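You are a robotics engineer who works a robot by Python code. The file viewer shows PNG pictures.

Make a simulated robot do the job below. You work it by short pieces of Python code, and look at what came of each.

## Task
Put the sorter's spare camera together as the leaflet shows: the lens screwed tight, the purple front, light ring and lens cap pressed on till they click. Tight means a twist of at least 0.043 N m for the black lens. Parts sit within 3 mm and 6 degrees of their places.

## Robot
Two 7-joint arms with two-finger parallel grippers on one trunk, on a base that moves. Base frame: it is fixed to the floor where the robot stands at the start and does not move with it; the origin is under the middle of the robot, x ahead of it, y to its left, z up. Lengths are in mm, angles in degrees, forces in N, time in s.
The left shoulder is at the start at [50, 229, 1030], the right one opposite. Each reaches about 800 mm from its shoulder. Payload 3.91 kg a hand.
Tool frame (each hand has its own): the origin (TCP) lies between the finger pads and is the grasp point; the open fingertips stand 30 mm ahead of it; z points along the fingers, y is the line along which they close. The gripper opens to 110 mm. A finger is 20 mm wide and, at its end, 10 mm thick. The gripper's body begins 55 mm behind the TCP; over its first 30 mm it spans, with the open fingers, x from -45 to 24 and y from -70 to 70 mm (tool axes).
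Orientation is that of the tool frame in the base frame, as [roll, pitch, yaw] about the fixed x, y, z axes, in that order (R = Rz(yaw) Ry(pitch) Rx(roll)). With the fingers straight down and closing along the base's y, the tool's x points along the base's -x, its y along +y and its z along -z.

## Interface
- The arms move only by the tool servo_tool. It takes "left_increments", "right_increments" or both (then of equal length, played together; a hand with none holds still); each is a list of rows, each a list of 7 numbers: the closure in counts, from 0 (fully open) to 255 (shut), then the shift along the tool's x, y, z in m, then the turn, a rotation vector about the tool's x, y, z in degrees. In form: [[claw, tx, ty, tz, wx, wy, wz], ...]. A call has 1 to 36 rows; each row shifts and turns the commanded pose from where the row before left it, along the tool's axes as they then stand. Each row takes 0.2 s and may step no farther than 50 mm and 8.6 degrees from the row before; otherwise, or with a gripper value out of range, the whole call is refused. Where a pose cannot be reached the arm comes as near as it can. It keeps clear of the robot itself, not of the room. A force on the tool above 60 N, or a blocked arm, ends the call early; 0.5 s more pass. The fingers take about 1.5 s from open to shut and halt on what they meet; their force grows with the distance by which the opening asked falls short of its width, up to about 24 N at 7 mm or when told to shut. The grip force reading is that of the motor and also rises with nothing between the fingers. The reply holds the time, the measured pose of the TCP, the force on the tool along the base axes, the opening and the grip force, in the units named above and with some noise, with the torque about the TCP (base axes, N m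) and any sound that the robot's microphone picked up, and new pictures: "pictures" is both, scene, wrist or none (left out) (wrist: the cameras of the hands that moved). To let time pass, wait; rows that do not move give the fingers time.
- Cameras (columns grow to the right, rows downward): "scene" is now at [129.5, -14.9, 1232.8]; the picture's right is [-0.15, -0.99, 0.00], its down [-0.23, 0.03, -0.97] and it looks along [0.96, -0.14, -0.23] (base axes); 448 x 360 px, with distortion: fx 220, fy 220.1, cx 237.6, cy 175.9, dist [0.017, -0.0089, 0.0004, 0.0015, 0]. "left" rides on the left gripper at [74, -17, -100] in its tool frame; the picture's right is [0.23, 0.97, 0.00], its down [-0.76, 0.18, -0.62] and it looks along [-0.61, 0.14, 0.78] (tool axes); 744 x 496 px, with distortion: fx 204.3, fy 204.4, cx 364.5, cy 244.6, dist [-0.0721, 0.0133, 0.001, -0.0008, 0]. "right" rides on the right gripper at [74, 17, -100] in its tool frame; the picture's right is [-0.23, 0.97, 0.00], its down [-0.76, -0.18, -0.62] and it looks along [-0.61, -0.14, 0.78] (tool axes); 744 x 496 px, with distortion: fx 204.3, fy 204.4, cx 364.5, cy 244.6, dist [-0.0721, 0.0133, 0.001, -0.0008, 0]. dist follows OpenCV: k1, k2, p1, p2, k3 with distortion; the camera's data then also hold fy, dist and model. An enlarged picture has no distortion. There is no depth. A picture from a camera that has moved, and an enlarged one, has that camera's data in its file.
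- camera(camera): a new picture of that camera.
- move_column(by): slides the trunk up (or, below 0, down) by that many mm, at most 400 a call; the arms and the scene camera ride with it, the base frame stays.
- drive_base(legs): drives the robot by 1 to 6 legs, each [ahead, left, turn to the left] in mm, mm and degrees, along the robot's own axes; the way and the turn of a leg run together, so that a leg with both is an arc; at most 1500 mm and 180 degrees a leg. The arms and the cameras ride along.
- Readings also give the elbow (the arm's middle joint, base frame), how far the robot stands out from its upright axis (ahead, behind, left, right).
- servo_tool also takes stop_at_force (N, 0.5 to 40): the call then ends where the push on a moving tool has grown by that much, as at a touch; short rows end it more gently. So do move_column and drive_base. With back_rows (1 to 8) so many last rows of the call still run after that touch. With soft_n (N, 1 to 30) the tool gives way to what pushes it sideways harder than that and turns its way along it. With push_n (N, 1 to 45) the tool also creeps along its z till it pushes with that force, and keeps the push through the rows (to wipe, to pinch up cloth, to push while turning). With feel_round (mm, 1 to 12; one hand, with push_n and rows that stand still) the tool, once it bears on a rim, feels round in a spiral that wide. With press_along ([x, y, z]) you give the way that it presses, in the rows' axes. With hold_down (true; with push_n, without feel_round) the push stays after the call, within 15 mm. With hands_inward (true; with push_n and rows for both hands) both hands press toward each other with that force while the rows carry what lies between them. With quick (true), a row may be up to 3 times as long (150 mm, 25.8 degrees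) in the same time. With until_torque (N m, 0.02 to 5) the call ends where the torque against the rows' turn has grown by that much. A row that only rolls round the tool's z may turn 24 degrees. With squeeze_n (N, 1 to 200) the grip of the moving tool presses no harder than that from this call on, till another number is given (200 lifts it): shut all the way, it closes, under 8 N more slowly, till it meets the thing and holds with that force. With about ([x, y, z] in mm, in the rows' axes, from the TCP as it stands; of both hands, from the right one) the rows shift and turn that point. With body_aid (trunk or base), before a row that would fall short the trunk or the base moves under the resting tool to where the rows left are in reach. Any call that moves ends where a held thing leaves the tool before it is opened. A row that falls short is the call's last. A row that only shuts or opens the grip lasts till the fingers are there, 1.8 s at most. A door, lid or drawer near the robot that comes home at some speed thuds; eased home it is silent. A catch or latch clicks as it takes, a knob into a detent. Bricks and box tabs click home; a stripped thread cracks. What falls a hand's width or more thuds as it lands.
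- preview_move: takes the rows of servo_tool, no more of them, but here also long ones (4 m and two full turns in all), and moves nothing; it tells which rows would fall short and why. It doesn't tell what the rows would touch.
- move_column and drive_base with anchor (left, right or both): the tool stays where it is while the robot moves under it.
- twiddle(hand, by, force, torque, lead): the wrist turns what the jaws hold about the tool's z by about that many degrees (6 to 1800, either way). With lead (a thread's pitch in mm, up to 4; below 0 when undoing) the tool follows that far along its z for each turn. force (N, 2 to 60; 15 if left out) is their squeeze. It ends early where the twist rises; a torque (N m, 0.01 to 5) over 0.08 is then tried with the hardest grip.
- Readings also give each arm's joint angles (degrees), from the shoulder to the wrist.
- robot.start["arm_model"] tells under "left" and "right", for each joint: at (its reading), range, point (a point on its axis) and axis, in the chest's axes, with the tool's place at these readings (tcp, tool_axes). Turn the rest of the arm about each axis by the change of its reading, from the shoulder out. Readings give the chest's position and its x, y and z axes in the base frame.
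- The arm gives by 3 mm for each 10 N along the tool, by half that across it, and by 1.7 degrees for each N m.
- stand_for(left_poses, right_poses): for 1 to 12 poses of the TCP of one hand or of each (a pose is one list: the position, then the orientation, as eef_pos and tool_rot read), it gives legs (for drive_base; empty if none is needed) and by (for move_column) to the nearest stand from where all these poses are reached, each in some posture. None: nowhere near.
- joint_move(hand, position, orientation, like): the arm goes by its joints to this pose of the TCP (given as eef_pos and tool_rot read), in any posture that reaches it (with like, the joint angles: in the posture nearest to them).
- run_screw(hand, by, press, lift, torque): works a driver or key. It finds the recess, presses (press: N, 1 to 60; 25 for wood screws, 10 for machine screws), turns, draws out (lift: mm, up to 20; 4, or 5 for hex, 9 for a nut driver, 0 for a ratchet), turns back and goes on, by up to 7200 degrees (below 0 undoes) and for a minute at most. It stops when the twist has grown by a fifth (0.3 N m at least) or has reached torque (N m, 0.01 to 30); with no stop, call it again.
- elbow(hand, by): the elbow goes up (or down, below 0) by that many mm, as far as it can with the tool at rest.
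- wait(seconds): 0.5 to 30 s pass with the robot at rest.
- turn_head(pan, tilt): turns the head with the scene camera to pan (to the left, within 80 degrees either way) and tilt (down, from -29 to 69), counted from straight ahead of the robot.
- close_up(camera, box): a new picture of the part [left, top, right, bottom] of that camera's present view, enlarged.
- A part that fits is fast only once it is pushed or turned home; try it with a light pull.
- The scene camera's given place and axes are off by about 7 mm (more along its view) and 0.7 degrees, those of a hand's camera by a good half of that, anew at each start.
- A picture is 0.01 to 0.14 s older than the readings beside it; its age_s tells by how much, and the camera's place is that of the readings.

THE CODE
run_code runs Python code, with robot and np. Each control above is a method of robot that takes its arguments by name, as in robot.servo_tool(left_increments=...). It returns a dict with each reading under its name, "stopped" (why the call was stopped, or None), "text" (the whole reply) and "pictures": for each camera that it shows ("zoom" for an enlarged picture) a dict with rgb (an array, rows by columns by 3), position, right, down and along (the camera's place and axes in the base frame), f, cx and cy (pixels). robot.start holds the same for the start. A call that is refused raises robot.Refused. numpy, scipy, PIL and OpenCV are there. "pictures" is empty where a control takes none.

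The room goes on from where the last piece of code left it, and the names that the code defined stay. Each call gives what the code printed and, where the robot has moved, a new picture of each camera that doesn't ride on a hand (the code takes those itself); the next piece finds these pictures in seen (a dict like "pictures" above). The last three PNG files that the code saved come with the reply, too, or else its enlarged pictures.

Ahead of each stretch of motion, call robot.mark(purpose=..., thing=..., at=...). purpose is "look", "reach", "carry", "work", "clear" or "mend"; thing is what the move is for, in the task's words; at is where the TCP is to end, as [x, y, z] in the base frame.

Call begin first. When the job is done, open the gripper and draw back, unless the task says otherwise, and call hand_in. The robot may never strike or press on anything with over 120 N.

Request:
begin()

```text
The code runs in /workdir/runs/start0.
time: 0.0
left_eef_pos: [537.1, 210.7, 1103.4]
left_tool_rot: [180.0, 0.1, -180.0]
left_ft_force: [-0.2, 0.3, -0.2]
left_wrist_torque: [0.02, 0.01, 0.03]
left_gripper_width: 109.9
left_grasp_force: 0.1
left_joint angles: [117.2, 26.2, -87.3, 57.4, -76.3, 115.2, -145.1]
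left_elbow: [305.3, 347.3, 1162.4]
right_eef_pos: [376.8, -176.9, 1090.7]
right_tool_rot: [180.0, 0.0, 179.9]
right_ft_force: [0.4, -0.4, 0.8]
right_wrist_torque: [-0.01, 0.0, -0.02]
right_gripper_width: 109.9
right_grasp_force: 0.2
right_joint angles: [136.9, 41.9, -102.4, 101.9, -52.1, 102.1, -119.7]
right_elbow: [219.5, -419.3, 1204.2]
trunk travel left (down, up): [-250.0, 253.0]
robot x, y, heading: [1.9, -1.7, 0.1]
stands out: [585.0, 295.0, 410.0, 488.0]
chest position: [0.5, -0.9, 1029.7]
chest axes: [[1.0, 0.0, 0.0], [0.0, 1.0, 0.0], [0.0, 0.0, 1.0]]
head pan, tilt: [-8.5, 13.5]
at 0 s; pictures: scene
```

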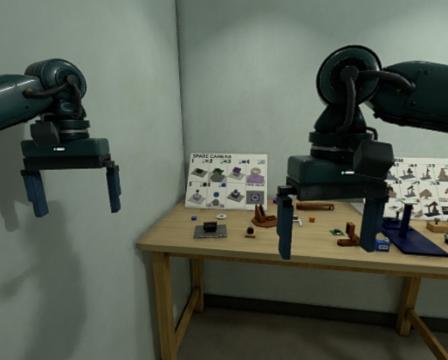

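```python
from PIL import Image
import json
print({k:v for k,v in robot.start.items() if k not in ('pictures','text')})
def save(p,name,scale=1):
    im=Image.fromarray(p['rgb'])
    if scale!=1: im=im.resize((int(im.width*scale),int(im.height*scale)),Image.LANCZOS)
    im.save(name)
r=robot.close_up(camera='scene',box=[180,145,275,215]); z=r['pictures']['zoom']; print(z['rgb'].shape,{k:v for k,v in z.items() if k!='rgb'}); save(z,'a.png')
r=robot.close_up(camera='scene',box=[180,195,290,255]); z=r['pictures']['zoom']; save(z,'b.png')
r=robot.close_up(camera='scene',box=[270,150,448,280]); z=r['pictures']['zoom']; save(z,'c.png')
```

```text
{'stopped': None, 'time': 0.0, 'left_eef_pos': [537.1, 210.7, 1103.4], 'left_tool_rot': [180.0, 0.1, -180.0], 'left_ft_force': [-0.2, 0.3, -0.2], 'left_wrist_torque': [0.02, 0.01, 0.03], 'left_gripper_width': 109.9, 'left_grasp_force': 0.1, 'left_joint angles': [117.2, 26.2, -87.3, 57.4, -76.3, 115.2, -145.1], 'left_elbow': [305.3, 347.3, 1162.4], 'right_eef_pos': [376.8, -176.9, 1090.7], 'right_tool_rot': [180.0, 0.0, 179.9], 'right_ft_force': [0.4, -0.4, 0.8], 'right_wrist_torque': [-0.01, 0.0, -0.02], 'right_gripper_width': 109.9, 'right_grasp_force': 0.2, 'right_joint angles': [136.9, 41.9, -102.4, 101.9, -52.1, 102.1, -119.7], 'right_elbow': [219.5, -419.3, 1204.2], 'trunk travel left (down, up)': [-250.0, 253.0], 'robot x, y, heading': [1.9, -1.7, 0.1], 'stands out': [585.0, 295.0, 410.0, 488.0], 'chest position': [0.5, -0.9, 1029.7], 'chest axes': [[1.0, 0.0, 0.0], [0.0, 1.0, 0.0], [0.0, 0.0, 1.0]], 'head pan, tilt': [-8.5, 13.5], 'arm_model': {'left': {'at': [117.18, 26.24, -87.34, 57.37, -76.29, 115.16, -145.11], 'range': [[-66.0, 170.0], [-23.0, 147.0], [-147.0, 147.0], [2.0, 144.0], [-164.0, 164.0], [-115.0, 115.0], [-172.0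, 172.0]], 'point': [[50.0, 164.6, 0.0], [50.0, 229.0, 0.0], [124.2, 270.1, 38.1], [304.8, 348.1, 131.9], [385.6, 315.7, 177.0], [537.2, 210.4, 263.8], [537.2, 210.3, 208.8]], 'axis': [[0.0, -1.0, 0.0], [-0.4567, 0.0, 0.8896], [-0.7979, -0.4421, -0.4097], [0.4745, -0.0417, -0.8792], [-0.7432, 0.5163, -0.4256], [0.5707, 0.8212, -0.0005], [-0.0001, 0.0007, 1.0]], 'slides': [False, False, False, False, False, False, False], 'tcp': [537.2, 210.2, 73.8], 'tool_axes': [[-1.0, -0.0016, -0.0001], [-0.0016, 1.0, -0.0007], [0.0001, -0.0007, -1.0]]}, 'right': {'at': [136.94, 41.9, -102.4, 101.95, -52.12, 102.12, -119.66], 'range': [[-66.0, 170.0], [-23.0, 147.0], [-147.0, 147.0], [2.0, 144.0], [-164.0, 164.0], [-115.0, 115.0], [-172.0, 172.0]], 'point': [[50.0, -164.6, 0.0], [50.0, -229.0, 0.0], [97.3, -291.1, 50.6], [219.6, -421.5, 175.2], [278.5, -350.0, 207.4], [377.2, -176.7, 250.3], [377.2, -176.7, 195.3]], 'axis': [[0.0, -1.0, 0.0], [0.7307, 0.0, -0.6827], [0.5082, -0.6678, 0.5439], [-0.6157, 0.1599, 0.7716], [0.484, 0.8495, 0.2102], [-0.8689, 0.4951, -0.0001], [0.0002, 0.0001, -1.0]], 'slides': [False, False, False, False, False, False, False], 'tcp': [377.2, -176.7, 60.3], 'tool_axes': [[-1.0, 0.0002, -0.0002], [0.0002, 1.0, 0.0001], [0.0002, 0.0001, -1.0]]}}}
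(358, 448, 3) {'position': array([ 129.5,  -14.9, 1232.8]), 'right': array([-0.1473, -0.9891,  0.    ]), 'down': array([-0.2303,  0.0343, -0.9725]), 'along': array([ 0.9619, -0.1432, -0.2329]), 'f': 1037.4, 'cx': 271.7, 'cy': 159.8, 'age_s': 0.045}
at 0 s; pictures: a.png, b.png, c.png
```

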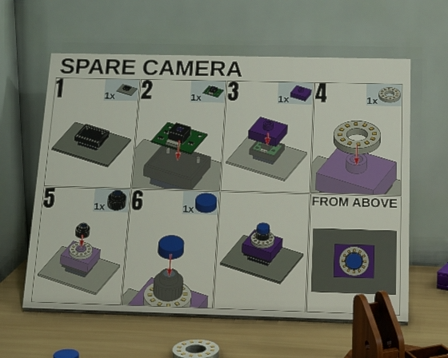

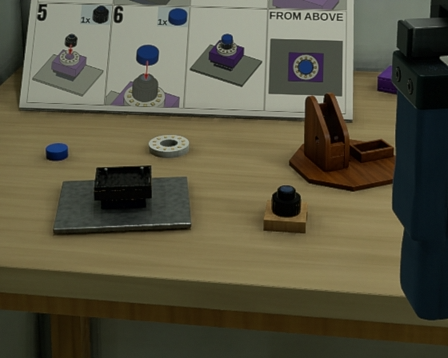

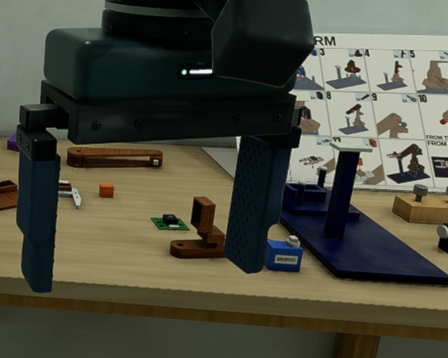

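```python
def zoom(cam,box,name=None,scale=2):
    r=robot.close_up(camera=cam,box=[float(b) for b in box]); z=r['pictures']['zoom']
    if name: save(z,name,scale)
    return z
z=zoom('scene',[186,158,230,190],'a.png'); print(z['rgb'].shape,z['f'])
z=zoom('scene',[226,158,272,190],'b.png')
z=zoom('scene',[184,182,272,212],'c.png')
```

```text
(358, 448, 3) 2236.6
at 0 s; pictures: a.png, b.png, c.png
```

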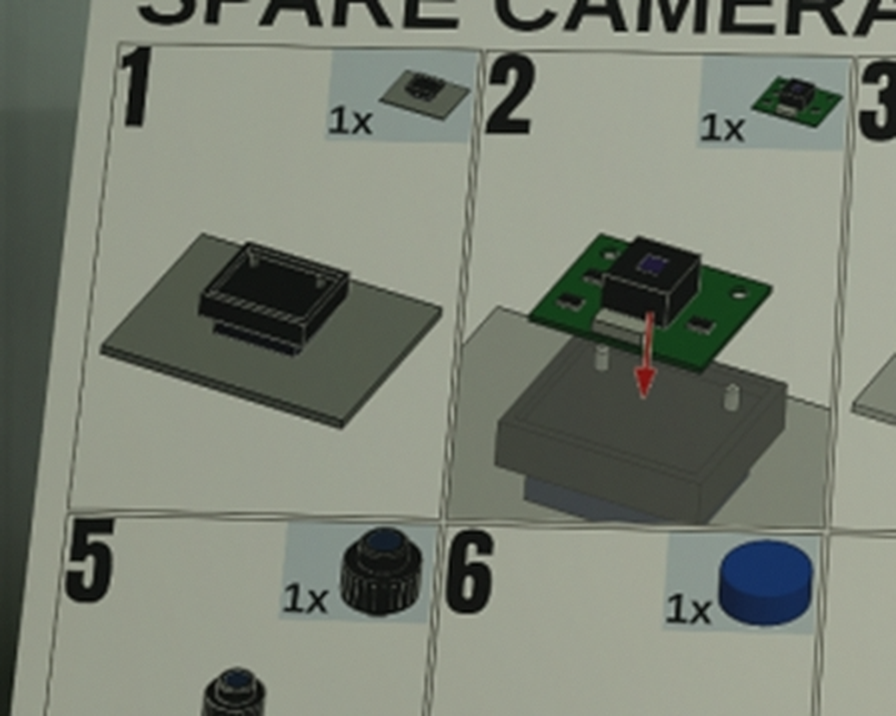

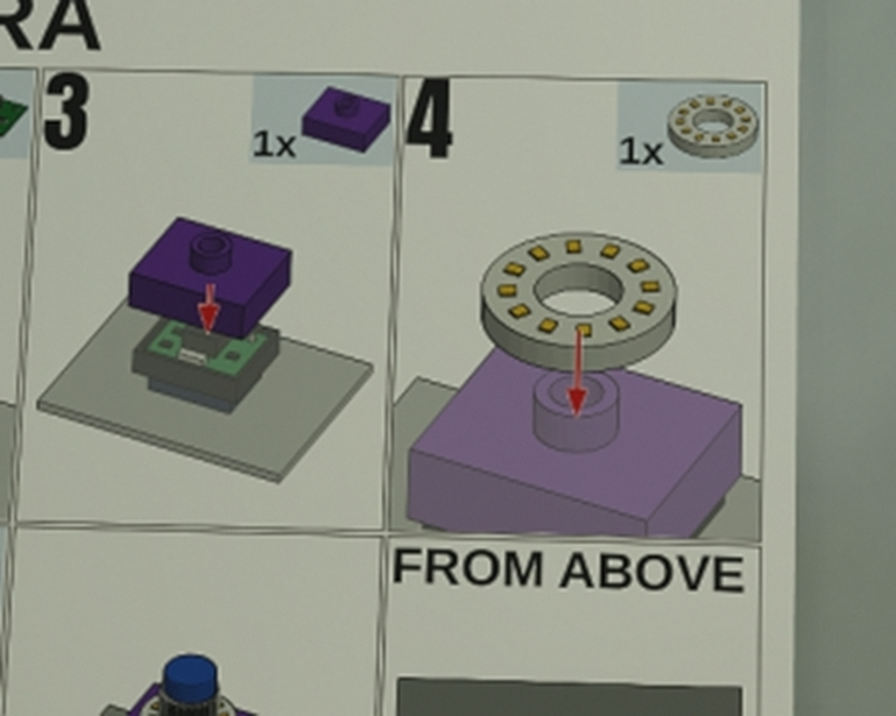

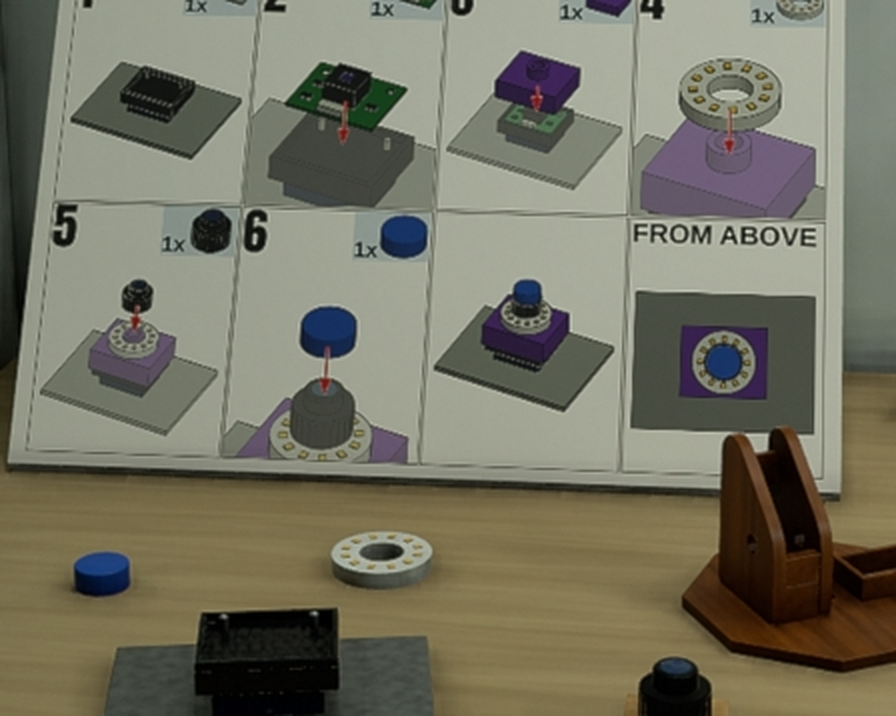

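```python
P0={}
for c in ['left','right','scene']:
    r=robot.camera(camera=c); P0[c]=r['pictures'][c]; print(c,{k:v for k,v in P0[c].items() if k!='rgb'})
save(P0['left'],'a.png',1.5); save(P0['right'],'b.png',1.5); save(P0['scene'],'c.png',2.5)
```

```text
left {'position': array([ 463.3,  192.7, 1202.5]), 'right': array([-2.290e-01,  9.735e-01, -4.000e-04]), 'down': array([0.7613, 0.1793, 0.6232]), 'along': array([ 0.6066,  0.1424, -0.7821]), 'f': 204.3, 'cx': 364.5, 'cy': 244.6, 'fy': 204.4, 'dist': array([-0.0721,  0.0133,  0.001 , -0.0008,  0.    ]), 'model': 'radial', 'age_s': 0.045}
right {'position': array([ 305.2, -160.1, 1188.9]), 'right': array([2.274e-01, 9.738e-01, 1.000e-04]), 'down': array([ 0.7618, -0.1781,  0.6228]), 'along': array([ 0.6065, -0.1416, -0.7824]), 'f': 204.3, 'cx': 364.5, 'cy': 244.6, 'fy': 204.4, 'dist': array([-0.0721,  0.0133,  0.001 , -0.0008,  0.    ]), 'model': 'radial', 'age_s': 0.023}
scene {'position': array([ 129.5,  -14.9, 1232.8]), 'right': array([-0.1473, -0.9891,  0.    ]), 'down': array([-0.2303,  0.0343, -0.9725]), 'along': array([ 0.9619, -0.1432, -0.2329]), 'f': 220.0, 'cx': 237.6, 'cy': 175.9, 'fy': 220.1, 'dist': array([ 0.017 , -0.0089,  0.0004,  0.0015,  0.    ]), 'model': 'radial', 'age_s': 0.045}
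at 0 s; pictures: a.png, b.png, c.png
```

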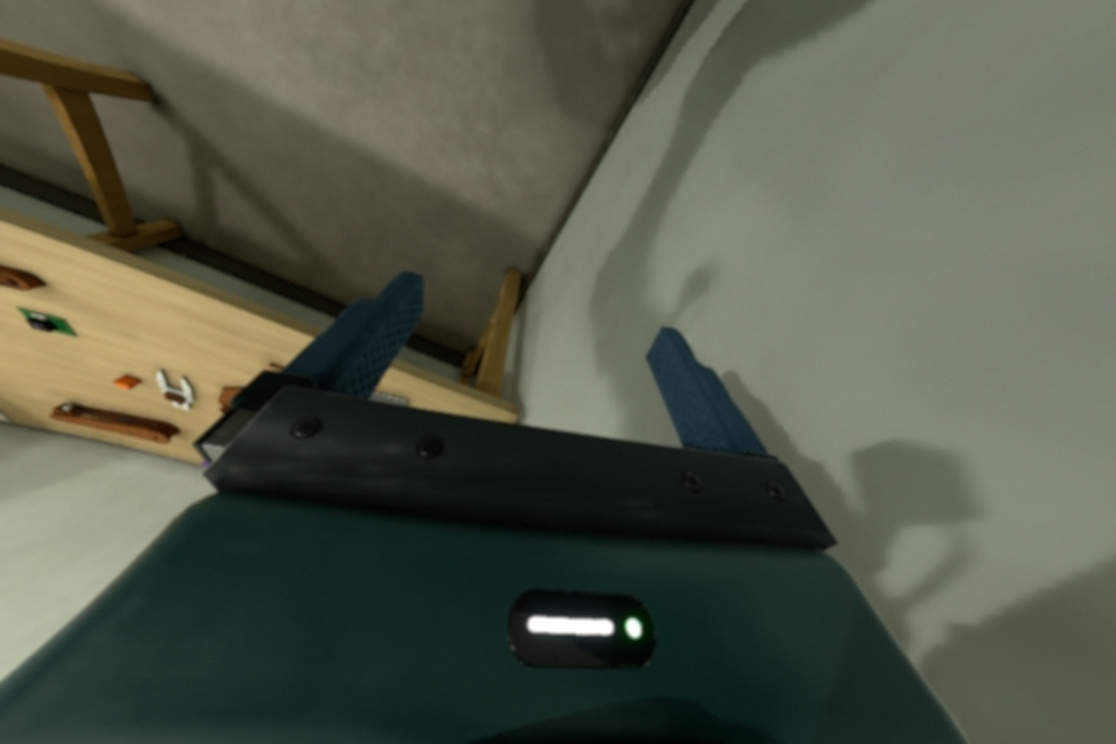

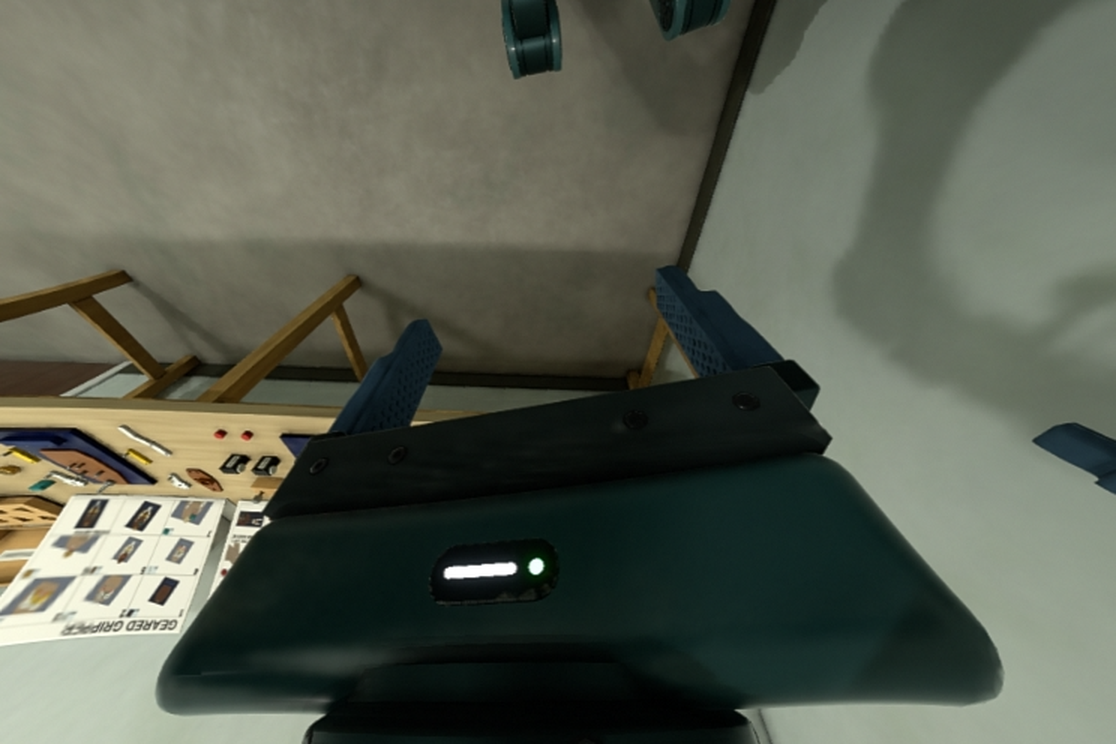

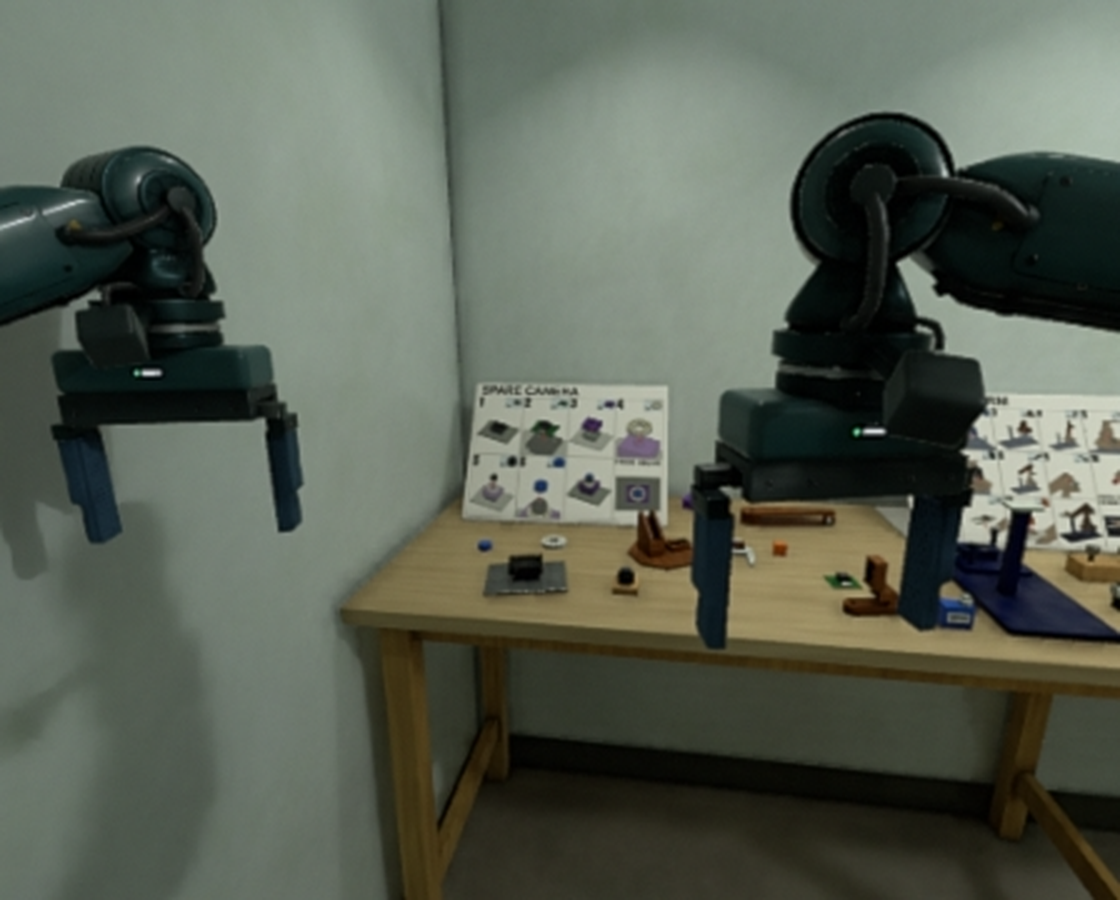

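```python
import cv2
from scipy.spatial.transform import Rotation as Rot
np.set_printoptions(precision=2,suppress=True,linewidth=160)
def ray(p,u,v):
    f=p['f']; fy=p.get('fy',f)
    if 'dist' in p and p['dist'] is not None:
        K=np.array([[f,0,p['cx']],[0,fy,p['cy']],[0,0,1.]])
        x,y=cv2.undistortPointsIter(np.array([[[u,v]]],float),K,np.array(p['dist'],float),None,None,(3,100,1e-9))[0,0]
    else:
        x=(u-p['cx'])/f; y=(v-p['cy'])/fy
    d=x*np.array(p['right'])+y*np.array(p['down'])+np.array(p['along'])
    return np.array(p['position'],float),d/np.linalg.norm(d)
def onz(p,u,v,z):
    o,d=ray(p,u,v); return o+d*(z-o[2])/d[2]
def tri(*rs):
    A=np.zeros((3,3));b=np.zeros(3)
    for o,d in rs:
        M=np.eye(3)-np.outer(d,d);A+=M;b+=M@o
    X=np.linalg.solve(A,b)
    return X,[round(float(np.linalg.norm(np.cross(X-o,d))),2) for o,d in rs]
def proj(p,X):
    X=np.atleast_2d(np.array(X,float))-p['position']
    c=np.stack([X@p['right'],X@p['down'],X@p['along']],1)
    f=p['f']; fy=p.get('fy',f)
    K=np.array([[f,0,p['cx']],[0,fy,p['cy']],[0,0,1.]])
    d=np.array(p['dist'],float) if p.get('dist') is not None else np.zeros(5)
    return cv2.projectPoints(c,np.zeros(3),np.zeros(3),K,d)[0][:,0]
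S=P0['scene'];L=P0['left']
print('orange',tri(ray(S,779.5/2.5-.3,548/2.5-.3),ray(L,127/1.5,382/1.5)))
print('board',tri(ray(S,842/2.5-.3,580/2.5-.3),ray(L,47/1.5,321/1.5)))
print('corner',tri(ray(S,340/2.5-.3,610/2.5-.3),ray(L,520/1.5,420/1.5)))
z=zoom('scene',[320,215,360,250],'a.png')
z=zoom('scene',[262,190,302,225],'b.png')
z=zoom('left',[0,190,150,320],'c.png',1.5)
```

```text
orange (array([ 954.26, -459.1 ,  831.49]), [0.07, 0.07])
board (array([ 843.93, -506.15,  824.18]), [1.04, 1.04])
corner (array([911.62, 247.11, 801.69]), [2.82, 2.82])
at 0 s; pictures: a.png, b.png, c.png
```

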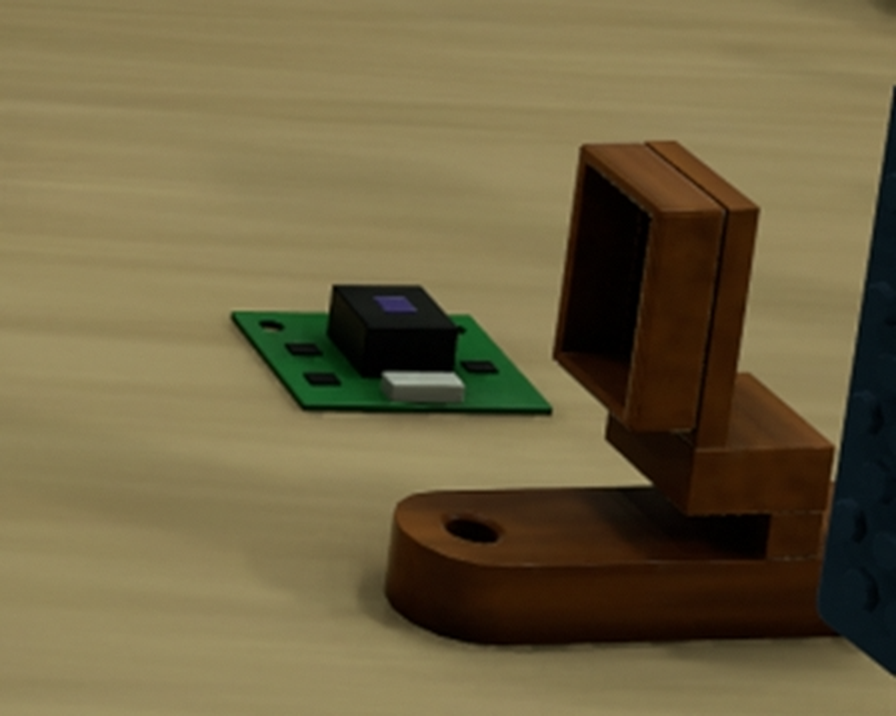

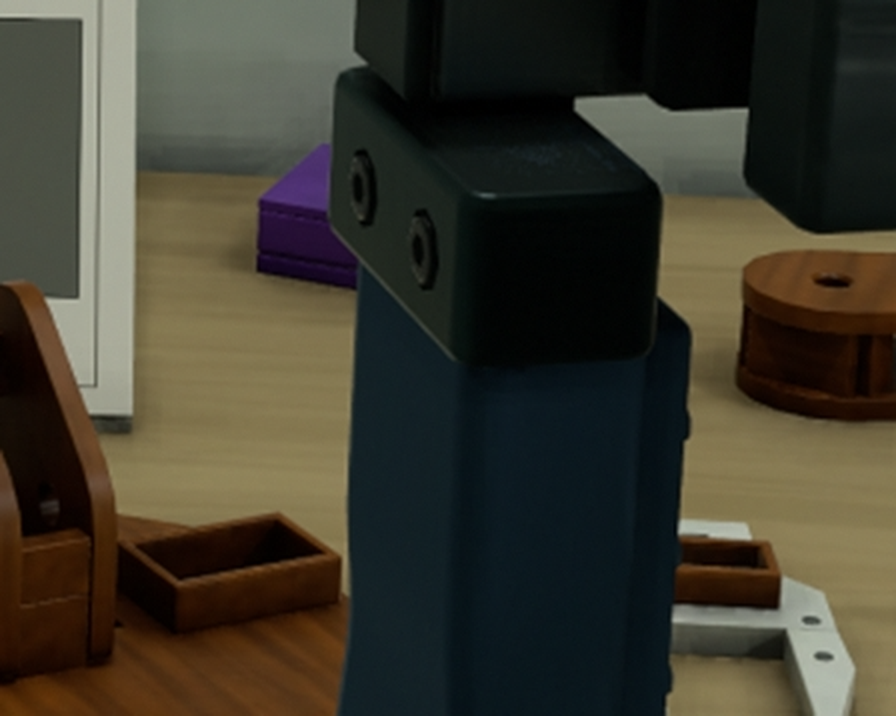

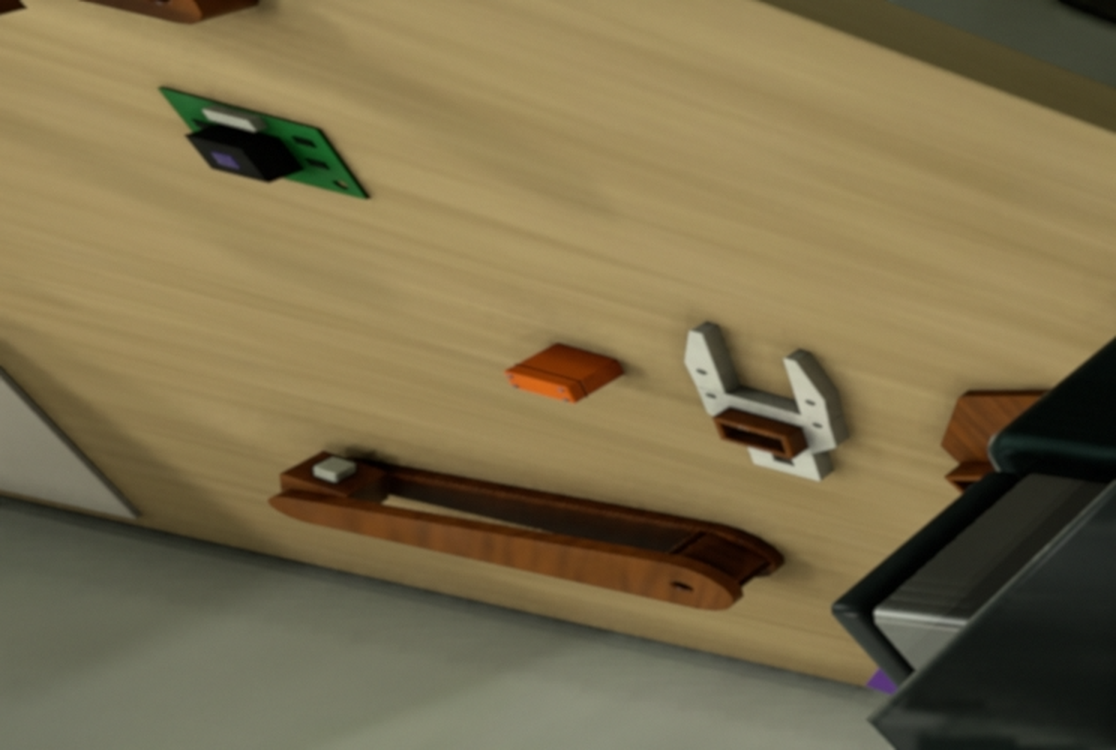

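```python
ZT=818
for n,(u,v),h in [('corner',(340,610),0),('edge r',(1118,668),0),('edge mid',(760,648),0),('back l',(455,498),0),('base',(526,578),5),('lens',(626,576),20),('ring',(554,542),5),('cap',(485,545),8),('purple',(690,501),10),('board',(842,580),3),('leaflet l',(462,519),0),('leaflet r',(668,526),0),('brown',(655,550),0)]:
    print(n,onz(S,u/2.5-.3,v/2.5-.3,ZT+h))
print('wall floor',[onz(P0['left'],u/1.5,v/1.5,0) for u,v in [(690,5),(600,140),(535,260)]])
print('wall floor',[onz(P0['right'],u/1.5,v/1.5,0) for u,v in [(750,5),(715,140),(680,260),(450,372),(620,378)]])
def topdown(p,z,x0,x1,y0,y1,res):
    xs=np.arange(x1,x0,-res); ys=np.arange(y1,y0,-res)
    X,Y=np.meshgrid(xs,ys,indexing='ij')
    uv=proj(p,np.stack([X.ravel(),Y.ravel(),np.full(X.size,z)],1)).reshape(X.shape+(2,)).astype(np.float32)
    return cv2.remap(p['rgb'],uv[...,0],uv[...,1],cv2.INTER_CUBIC)
Image.fromarray(topdown(S,ZT,500,1400,-900,400,1.3)).save('a.png')
```

```text
corner [878.33 238.35 818.  ]
edge r [ 609.7  -711.52  818.  ]
edge mid [ 706.39 -310.33  818.  ]
back l [1339.12  123.61  818.  ]
base [924.62 -24.4  823.  ]
lens [ 879.7  -174.48  838.  ]
ring [1054.52  -78.11  823.  ]
cap [1052.99   44.19  826.  ]
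purple [1215.35 -384.87  828.  ]
board [ 851.45 -511.47  821.  ]
leaflet l [1206.51   97.17  818.  ]
leaflet r [1109.28 -306.04  818.  ]
brown [1005.56 -252.9   818.  ]
wall floor [array([ 82.46, 503.48,   0.  ]), array([440.77, 364.76,   0.  ]), array([880.37, 242.74,   0.  ])]
wall floor [array([137.62, 442.53,   0.  ]), array([435.16, 370.4 ,   0.  ]), array([820.48, 261.  ,   0.  ]), array([1147.41, -859.17,    0.  ]), array([1383.01,  -25.84,    0.  ])]
at 0 s; pictures: a.png
```

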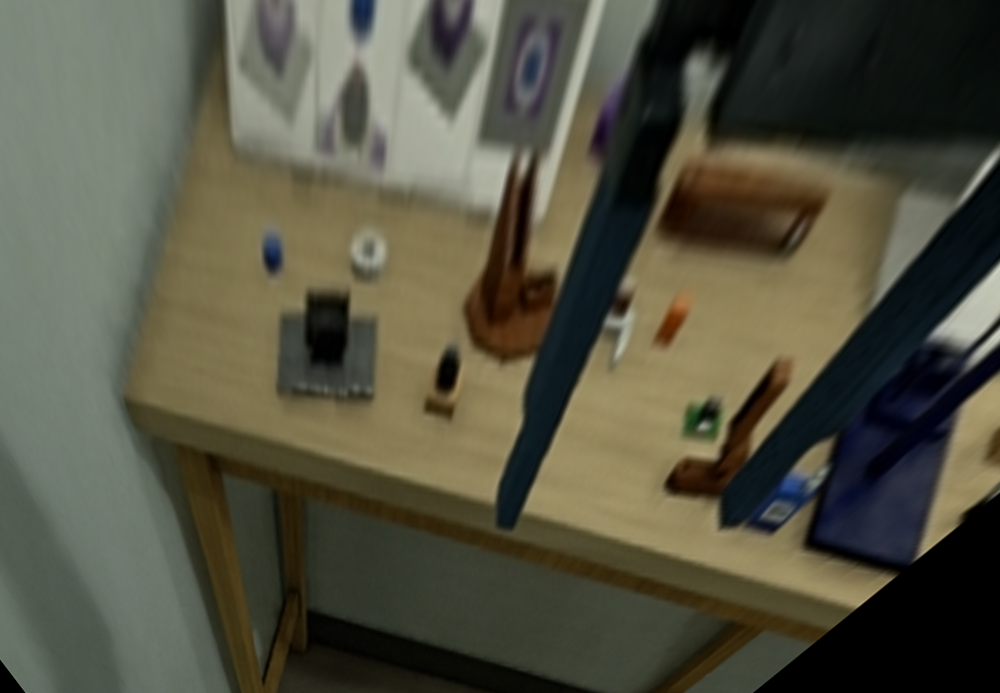

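```python
R0=P0['right']
print('wheels',onz(R0,530/1.5,75/1.5,60),onz(R0,680/1.5,38/1.5,60))
z=zoom('scene',[262,190,302,225])
print('purple bottom left corner',onz(z,258/2,271/2,ZT), 'back edge', onz(z,140/2,172/2,ZT), onz(z,700/2,196/2,ZT))
TH=np.radians(-15.8); A_=np.array([np.cos(TH),np.sin(TH),0]); L_=np.array([-np.sin(TH),np.cos(TH),0])
def al(X): return np.array([X@A_,X@L_,X[2]])
def fromal(a,l,z): return a*A_+l*L_+np.array([0,0,z])
print(al(onz(z,258/2,271/2,ZT)),al(onz(z,140/2,172/2,ZT)),al(onz(z,700/2,196/2,ZT)))
yaw=180-15.8
def ps(X,y=yaw): return [float(v) for v in X]+[180,0,y]
pl=[ps([925,-24,870]),ps([880,-174,850]),ps([1054,-78,845]),ps([1053,44,845])]
pr=[ps([851,-511,845]),ps([925,-24,870])]
for a,b in [(pl,None),(None,pr),(pl,pr),(pl+[ps([1200,-400,850])],None),(None,pr+[ps([1200,-400,850])])]:
    kw={}
    if a: kw['left_poses']=a
    if b: kw['right_poses']=b
    try: print(robot.stand_for(**kw)['text'])
    except Exception as e: print(e)
z=zoom('right',[280,0,520,80],'a.png',1.5)
```

```text
wheels [ 160.9  -173.23   60.  ] [171.52 236.26  60.  ]
purple bottom left corner [1197.12 -362.78  818.  ] back edge [1276.64 -353.79  818.  ] [1235.16 -498.99  818.  ]
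[1250.67  -23.12  818.  ] [1324.74    7.18  818.  ] [1324.36 -143.82  818.  ]
legs: [[525.0, -225.0, 0.0]]
by: 0.0
legs: [[450.0, 0.0, 0.0]]
by: 0.0
legs: [[600.0, -75.0, 0.0]]
by: 0.0
legs: [[525.0, -450.0, 0.0], [0.0, 0.0, -30.0]]
by: 100.0
legs: [[600.0, -75.0, 0.0], [0.0, 0.0, 15.0]]
by: 0.0
at 0 s; pictures: scene, a.png
```

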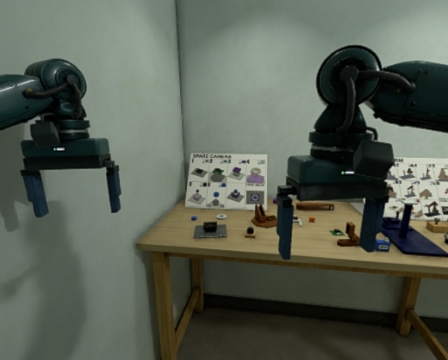

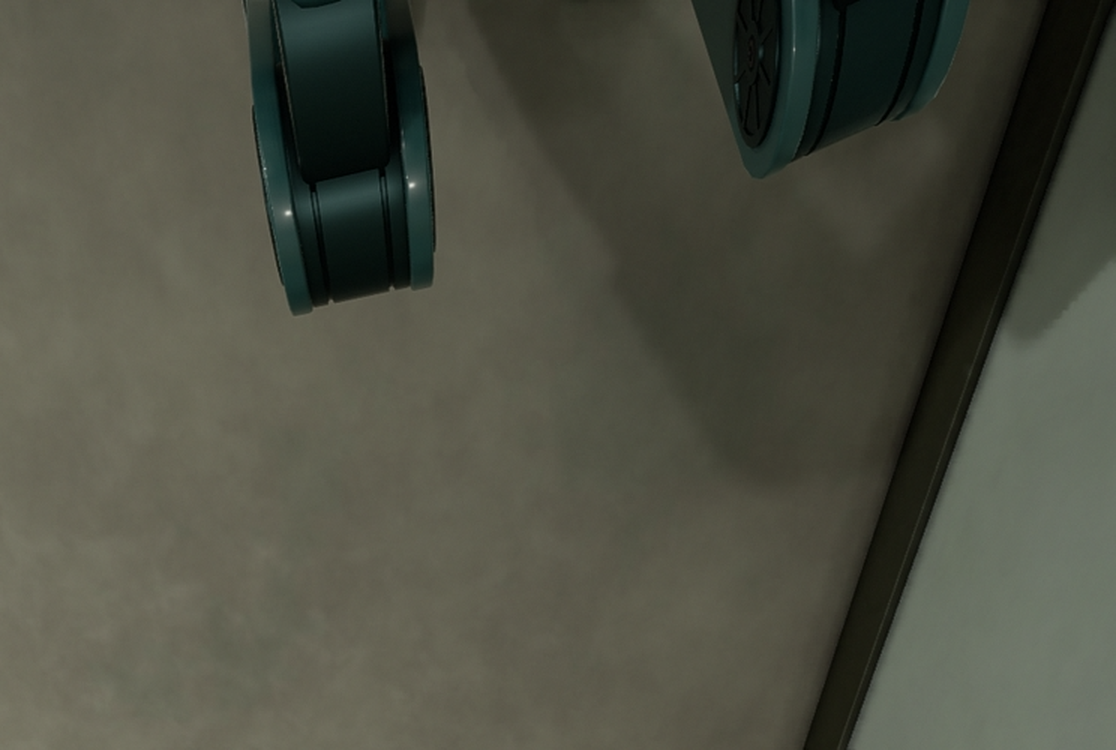

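```python
for a in [1200,1250,1300,1350,1400,1450,1550]:
    r=robot.stand_for(right_poses=[ps(fromal(a,-200,900))])
    legs=r.get('legs')
    print(a,r['text'].replace('\n',' '), al(np.array([legs[0][0],legs[0][1],0])) if legs else None)
print(r.keys())
z=zoom('scene',[180,145,275,215])
print('leaflet bottom',al(onz(z,20,308,ZT)),al(onz(z,409,322,ZT)))
for a in [1200,1240,1280,1320]:
    out=[]
    for u,v in [(51,53),(411,58)]:
        o,d=ray(z,u,v); t=(a-o@A_)/(d@A_); out.append(al(o+t*d))
    print(out)
```

```text
1200 legs: [[600.0, -150.0, 0.0]] by: 0.0 [618.17  19.04   0.  ]
1250 legs: [[525.0, -225.0, 0.0], [0.0, 0.0, 30.0]] by: 0.0 [566.43 -73.55   0.  ]
1300 legs: [[525.0, -300.0, 0.0], [0.0, 0.0, 60.0]] by: 0.0 [ 586.85 -145.72    0.  ]
1350 legs: [[525.0, -300.0, 0.0], [0.0, 0.0, 60.0]] by: 0.0 [ 586.85 -145.72    0.  ]
1400 legs: None by: None None
1450 legs: None by: None None
1550 legs: None by: None None
dict_keys(['stopped', 'text', 'legs', 'by', 'pictures'])
leaflet bottom [1133.35  423.11  818.  ] [1147.29    8.21  818.  ]
[array([1200.  ,  397.86, 1084.8 ]), array([1200.  ,   14.36, 1086.16])]
[array([1240.  ,  411.93, 1079.28]), array([1240.  ,   14.12, 1080.69])]
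[array([1280.  ,  426.01, 1073.75]), array([1280.  ,   13.87, 1075.21])]
[array([1320.  ,  440.08, 1068.22]), array([1320.  ,   13.63, 1069.74])]
at 0 s; pictures: scene, 029_zoom.png
```

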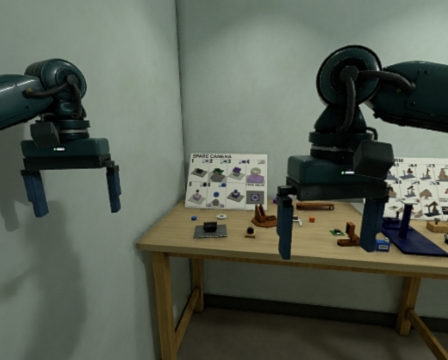

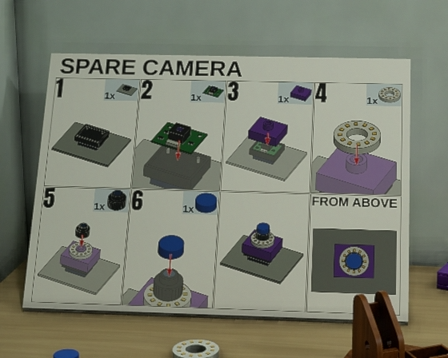

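```python
for a in [1200,1230,1260]:
  for l in [0,-30,-60,-90,-120]:
    r=robot.stand_for(right_poses=[ps(fromal(a,l-229,900))],left_poses=[ps(fromal(a,l+229,900))])
    legs=r.get('legs')
    print(a,l,r['text'].replace('\n',' '), al(np.array([legs[0][0],legs[0][1],0])) if legs else None)
```

```text
1200 0 legs: [[675.0, -75.0, 0.0], [0.0, 0.0, -15.0]] by: 0.0 [669.92 111.62   0.  ]
1200 -30 legs: [[600.0, -300.0, 0.0], [0.0, 0.0, -15.0]] by: 0.0 [ 659.01 -125.3     0.  ]
1200 -60 legs: [[600.0, -375.0, 0.0], [0.0, 0.0, -15.0]] by: 0.0 [ 679.44 -197.46    0.  ]
1200 -90 legs: [[600.0, -375.0, 0.0], [0.0, 0.0, -15.0]] by: 0.0 [ 679.44 -197.46    0.  ]
1200 -120 legs: [[600.0, -375.0, 0.0], [0.0, 0.0, -15.0]] by: 0.0 [ 679.44 -197.46    0.  ]
1230 0 legs: [[675.0, -75.0, 0.0], [0.0, 0.0, -15.0]] by: 0.0 [669.92 111.62   0.  ]
1230 -30 legs: [[600.0, -375.0, 0.0], [0.0, 0.0, -15.0]] by: 0.0 [ 679.44 -197.46    0.  ]
1230 -60 legs: [[600.0, -375.0, 0.0], [0.0, 0.0, -15.0]] by: 0.0 [ 679.44 -197.46    0.  ]
1230 -90 legs: [[600.0, -375.0, 0.0], [0.0, 0.0, -15.0]] by: 0.0 [ 679.44 -197.46    0.  ]
1230 -120 legs: [[600.0, -375.0, 0.0], [0.0, 0.0, -15.0]] by: 0.0 [ 679.44 -197.46    0.  ]
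1260 0 legs: [[675.0, -75.0, 0.0], [0.0, 0.0, -15.0]] by: 0.0 [669.92 111.62   0.  ]
1260 -30 legs: [[600.0, -375.0, 0.0], [0.0, 0.0, -15.0]] by: 0.0 [ 679.44 -197.46    0.  ]
1260 -60 legs: [[600.0, -375.0, 0.0], [0.0, 0.0, -15.0]] by: 0.0 [ 679.44 -197.46    0.  ]
1260 -90 legs: [[600.0, -375.0, 0.0], [0.0, 0.0, -15.0]] by: 0.0 [ 679.44 -197.46    0.  ]
1260 -120 legs: [[600.0, -375.0, 0.0], [0.0, 0.0, -15.0]] by: 0.0 [ 679.44 -197.46    0.  ]
at 0 s; pictures: scene
```

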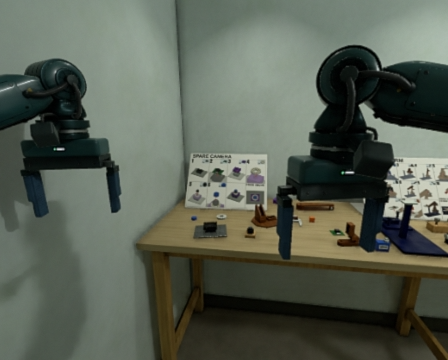

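```python
def brief(r,hs=('left','right')):
    print('t',r.get('time'),'stopped',r.get('stopped'))
    for h in hs:
        print(h,r[h+'_eef_pos'],r[h+'_tool_rot'],'F',r[h+'_ft_force'],'T',r[h+'_wrist_torque'],'w',r[h+'_gripper_width'],'g',r[h+'_grasp_force'],'elb',r[h+'_elbow'],'q',r[h+'_joint angles'])
robot.mark(purpose='reach',thing='camera board',at=[851,-511,900])
r=robot.drive_base(legs=[[556,-229,0]]); print(r['text'])
S1a=r['pictures']['scene']
robot.mark(purpose='look',thing='camera parts on the table',at=r['right_eef_pos'])
r=robot.turn_head(pan=5,tilt=48); print(r['text'])
S1=r['pictures']['scene']; save(S1,'a.png',2.5)
R1=robot.camera(camera='right')['pictures']['right']; L1=robot.camera(camera='left')['pictures']['left']
save(R1,'b.png',1.5); save(L1,'c.png',1.5)
```

```text
time: 3.5
left_eef_pos: [1099.8, -26.1, 1104.7]
left_tool_rot: [180.0, 0.0, 179.7]
left_ft_force: [0.4, 0.7, 0.0]
left_wrist_torque: [0.01, 0.0, 0.0]
left_gripper_width: 109.9
left_grasp_force: 0.1
left_joint angles: [117.2, 26.2, -87.3, 57.4, -76.3, 115.2, -145.1]
left_elbow: [869.8, 113.1, 1161.1]
right_eef_pos: [937.1, -413.1, 1090.5]
right_tool_rot: [-180.0, 0.0, 179.5]
right_ft_force: [1.1, -0.8, 0.2]
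right_wrist_torque: [0.02, -0.02, -0.02]
right_gripper_width: 109.9
right_grasp_force: 0.1
right_joint angles: [136.9, 41.9, -102.4, 101.9, -52.1, 102.1, -119.7]
right_elbow: [780.4, -654.6, 1205.4]
trunk travel left (down, up): [-250.0, 253.0]
robot x, y, heading: [562.2, -231.7, -0.4]
stands out: [585.0, 295.0, 410.0, 488.0]
chest position: [561.9, -233.5, 1030.9]
chest axes: [[1.0, -0.0076, 0.0004], [0.0076, 1.0, -0.0001], [-0.0004, 0.0001, 1.0]]
head pan, tilt: [-8.5, 13.5]
time: 4.9
left_eef_pos: [1100.3, -26.9, 1104.4]
left_tool_rot: [180.0, 0.0, 179.7]
left_ft_force: [0.0, -0.6, 0.6]
left_wrist_torque: [-0.01, 0.0, -0.03]
left_gripper_width: 109.9
left_grasp_force: 0.0
left_joint angles: [117.2, 26.2, -87.3, 57.4, -76.3, 115.2, -145.1]
left_elbow: [869.8, 113.1, 1161.1]
right_eef_pos: [938.3, -413.3, 1091.2]
right_tool_rot: [-180.0, 0.0, 179.5]
right_ft_force: [0.4, -0.7, 0.4]
right_wrist_torque: [-0.03, -0.05, 0.08]
right_gripper_width: 109.9
right_grasp_force: 0.0
right_joint angles: [136.9, 41.9, -102.4, 101.9, -52.1, 102.1, -119.7]
right_elbow: [780.4, -654.6, 1205.4]
trunk travel left (down, up): [-250.0, 253.0]
robot x, y, heading: [562.6, -231.9, -0.4]
stands out: [585.0, 295.0, 410.0, 488.0]
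chest position: [561.7, -233.1, 1030.1]
chest axes: [[1.0, -0.0076, 0.0], [0.0076, 1.0, 0.0], [0.0, 0.0, 1.0]]
head pan, tilt: [4.9, 48.0]
at 5 s; pictures: scene, a.png, b.png, c.png
```

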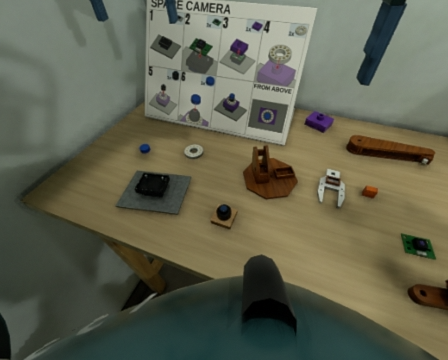

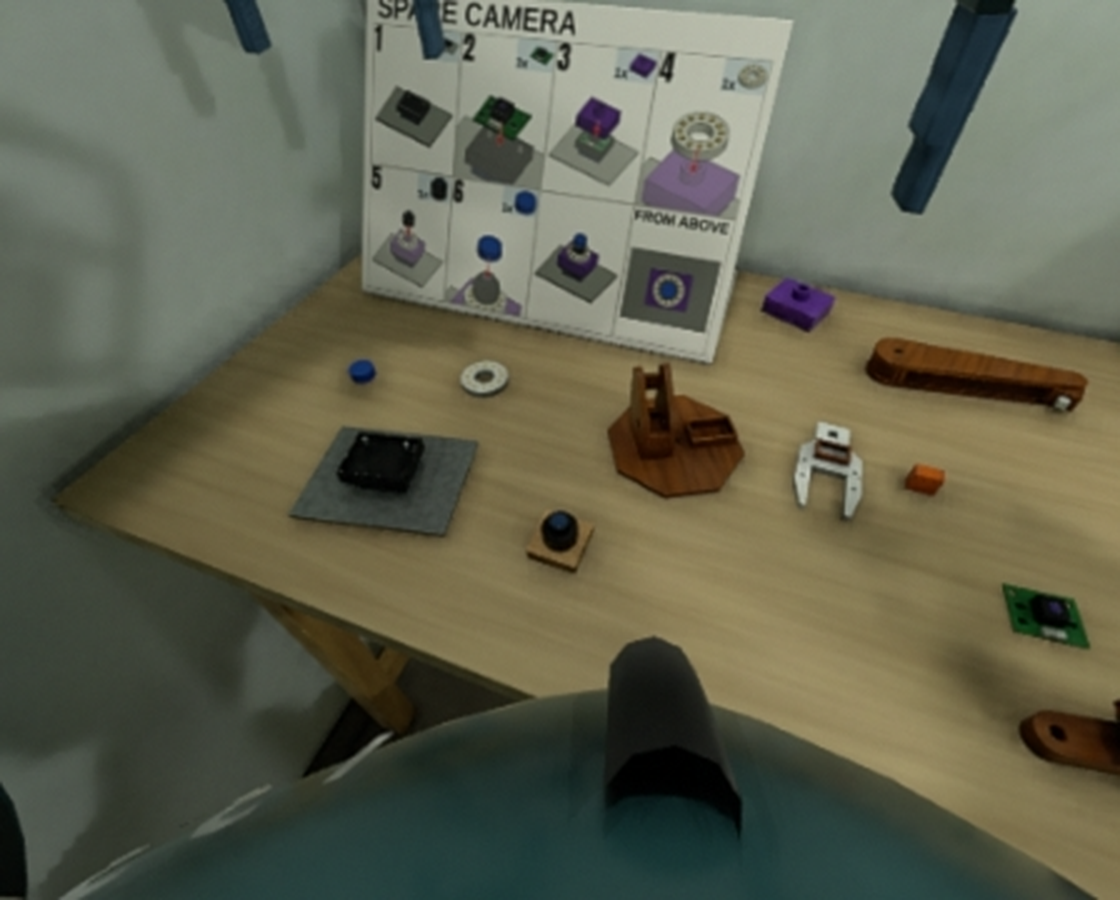

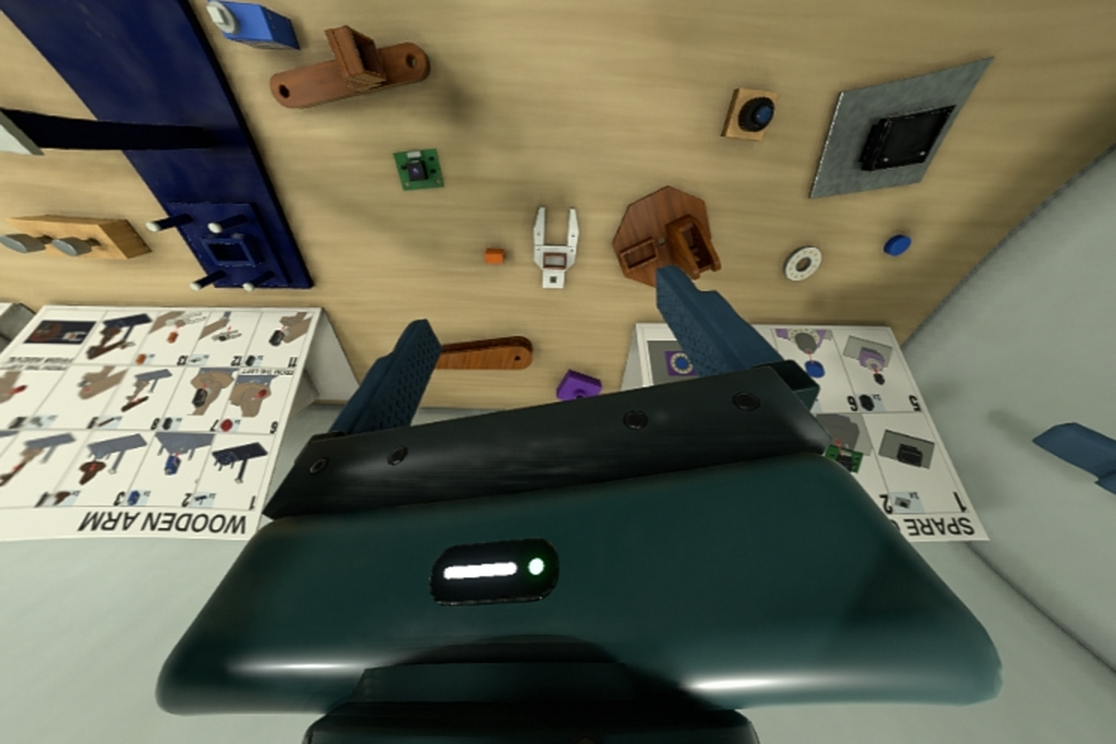

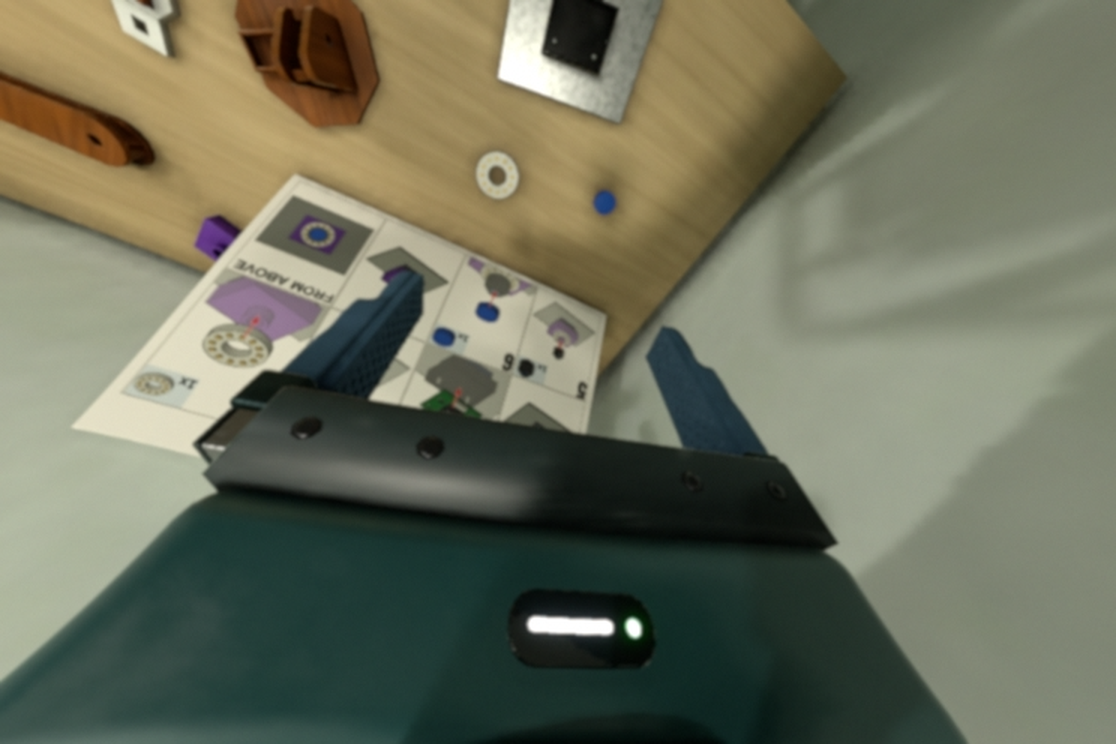

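```python
Z={}
Z['s_base']=zoom('scene',[114,160,194,224],'a.png')
Z['s_purple']=zoom('scene',[299,106,339,138],'b.png')
Z['s_lens']=zoom('scene',[204,198,244,230],'c.png')
print({k:v for k,v in Z['s_base'].items() if k!='rgb'})
```

```text
{'position': array([ 675. , -226.6, 1175.1]), 'right': array([ 0.08, -1.  ,  0.  ]), 'down': array([-0.74, -0.06, -0.67]), 'along': array([ 0.67,  0.05, -0.74]), 'f': 1233.8, 'cx': 691.9, 'cy': 89.0, 'age_s': 0.048}
at 5 s; pictures: a.png, b.png, c.png
```

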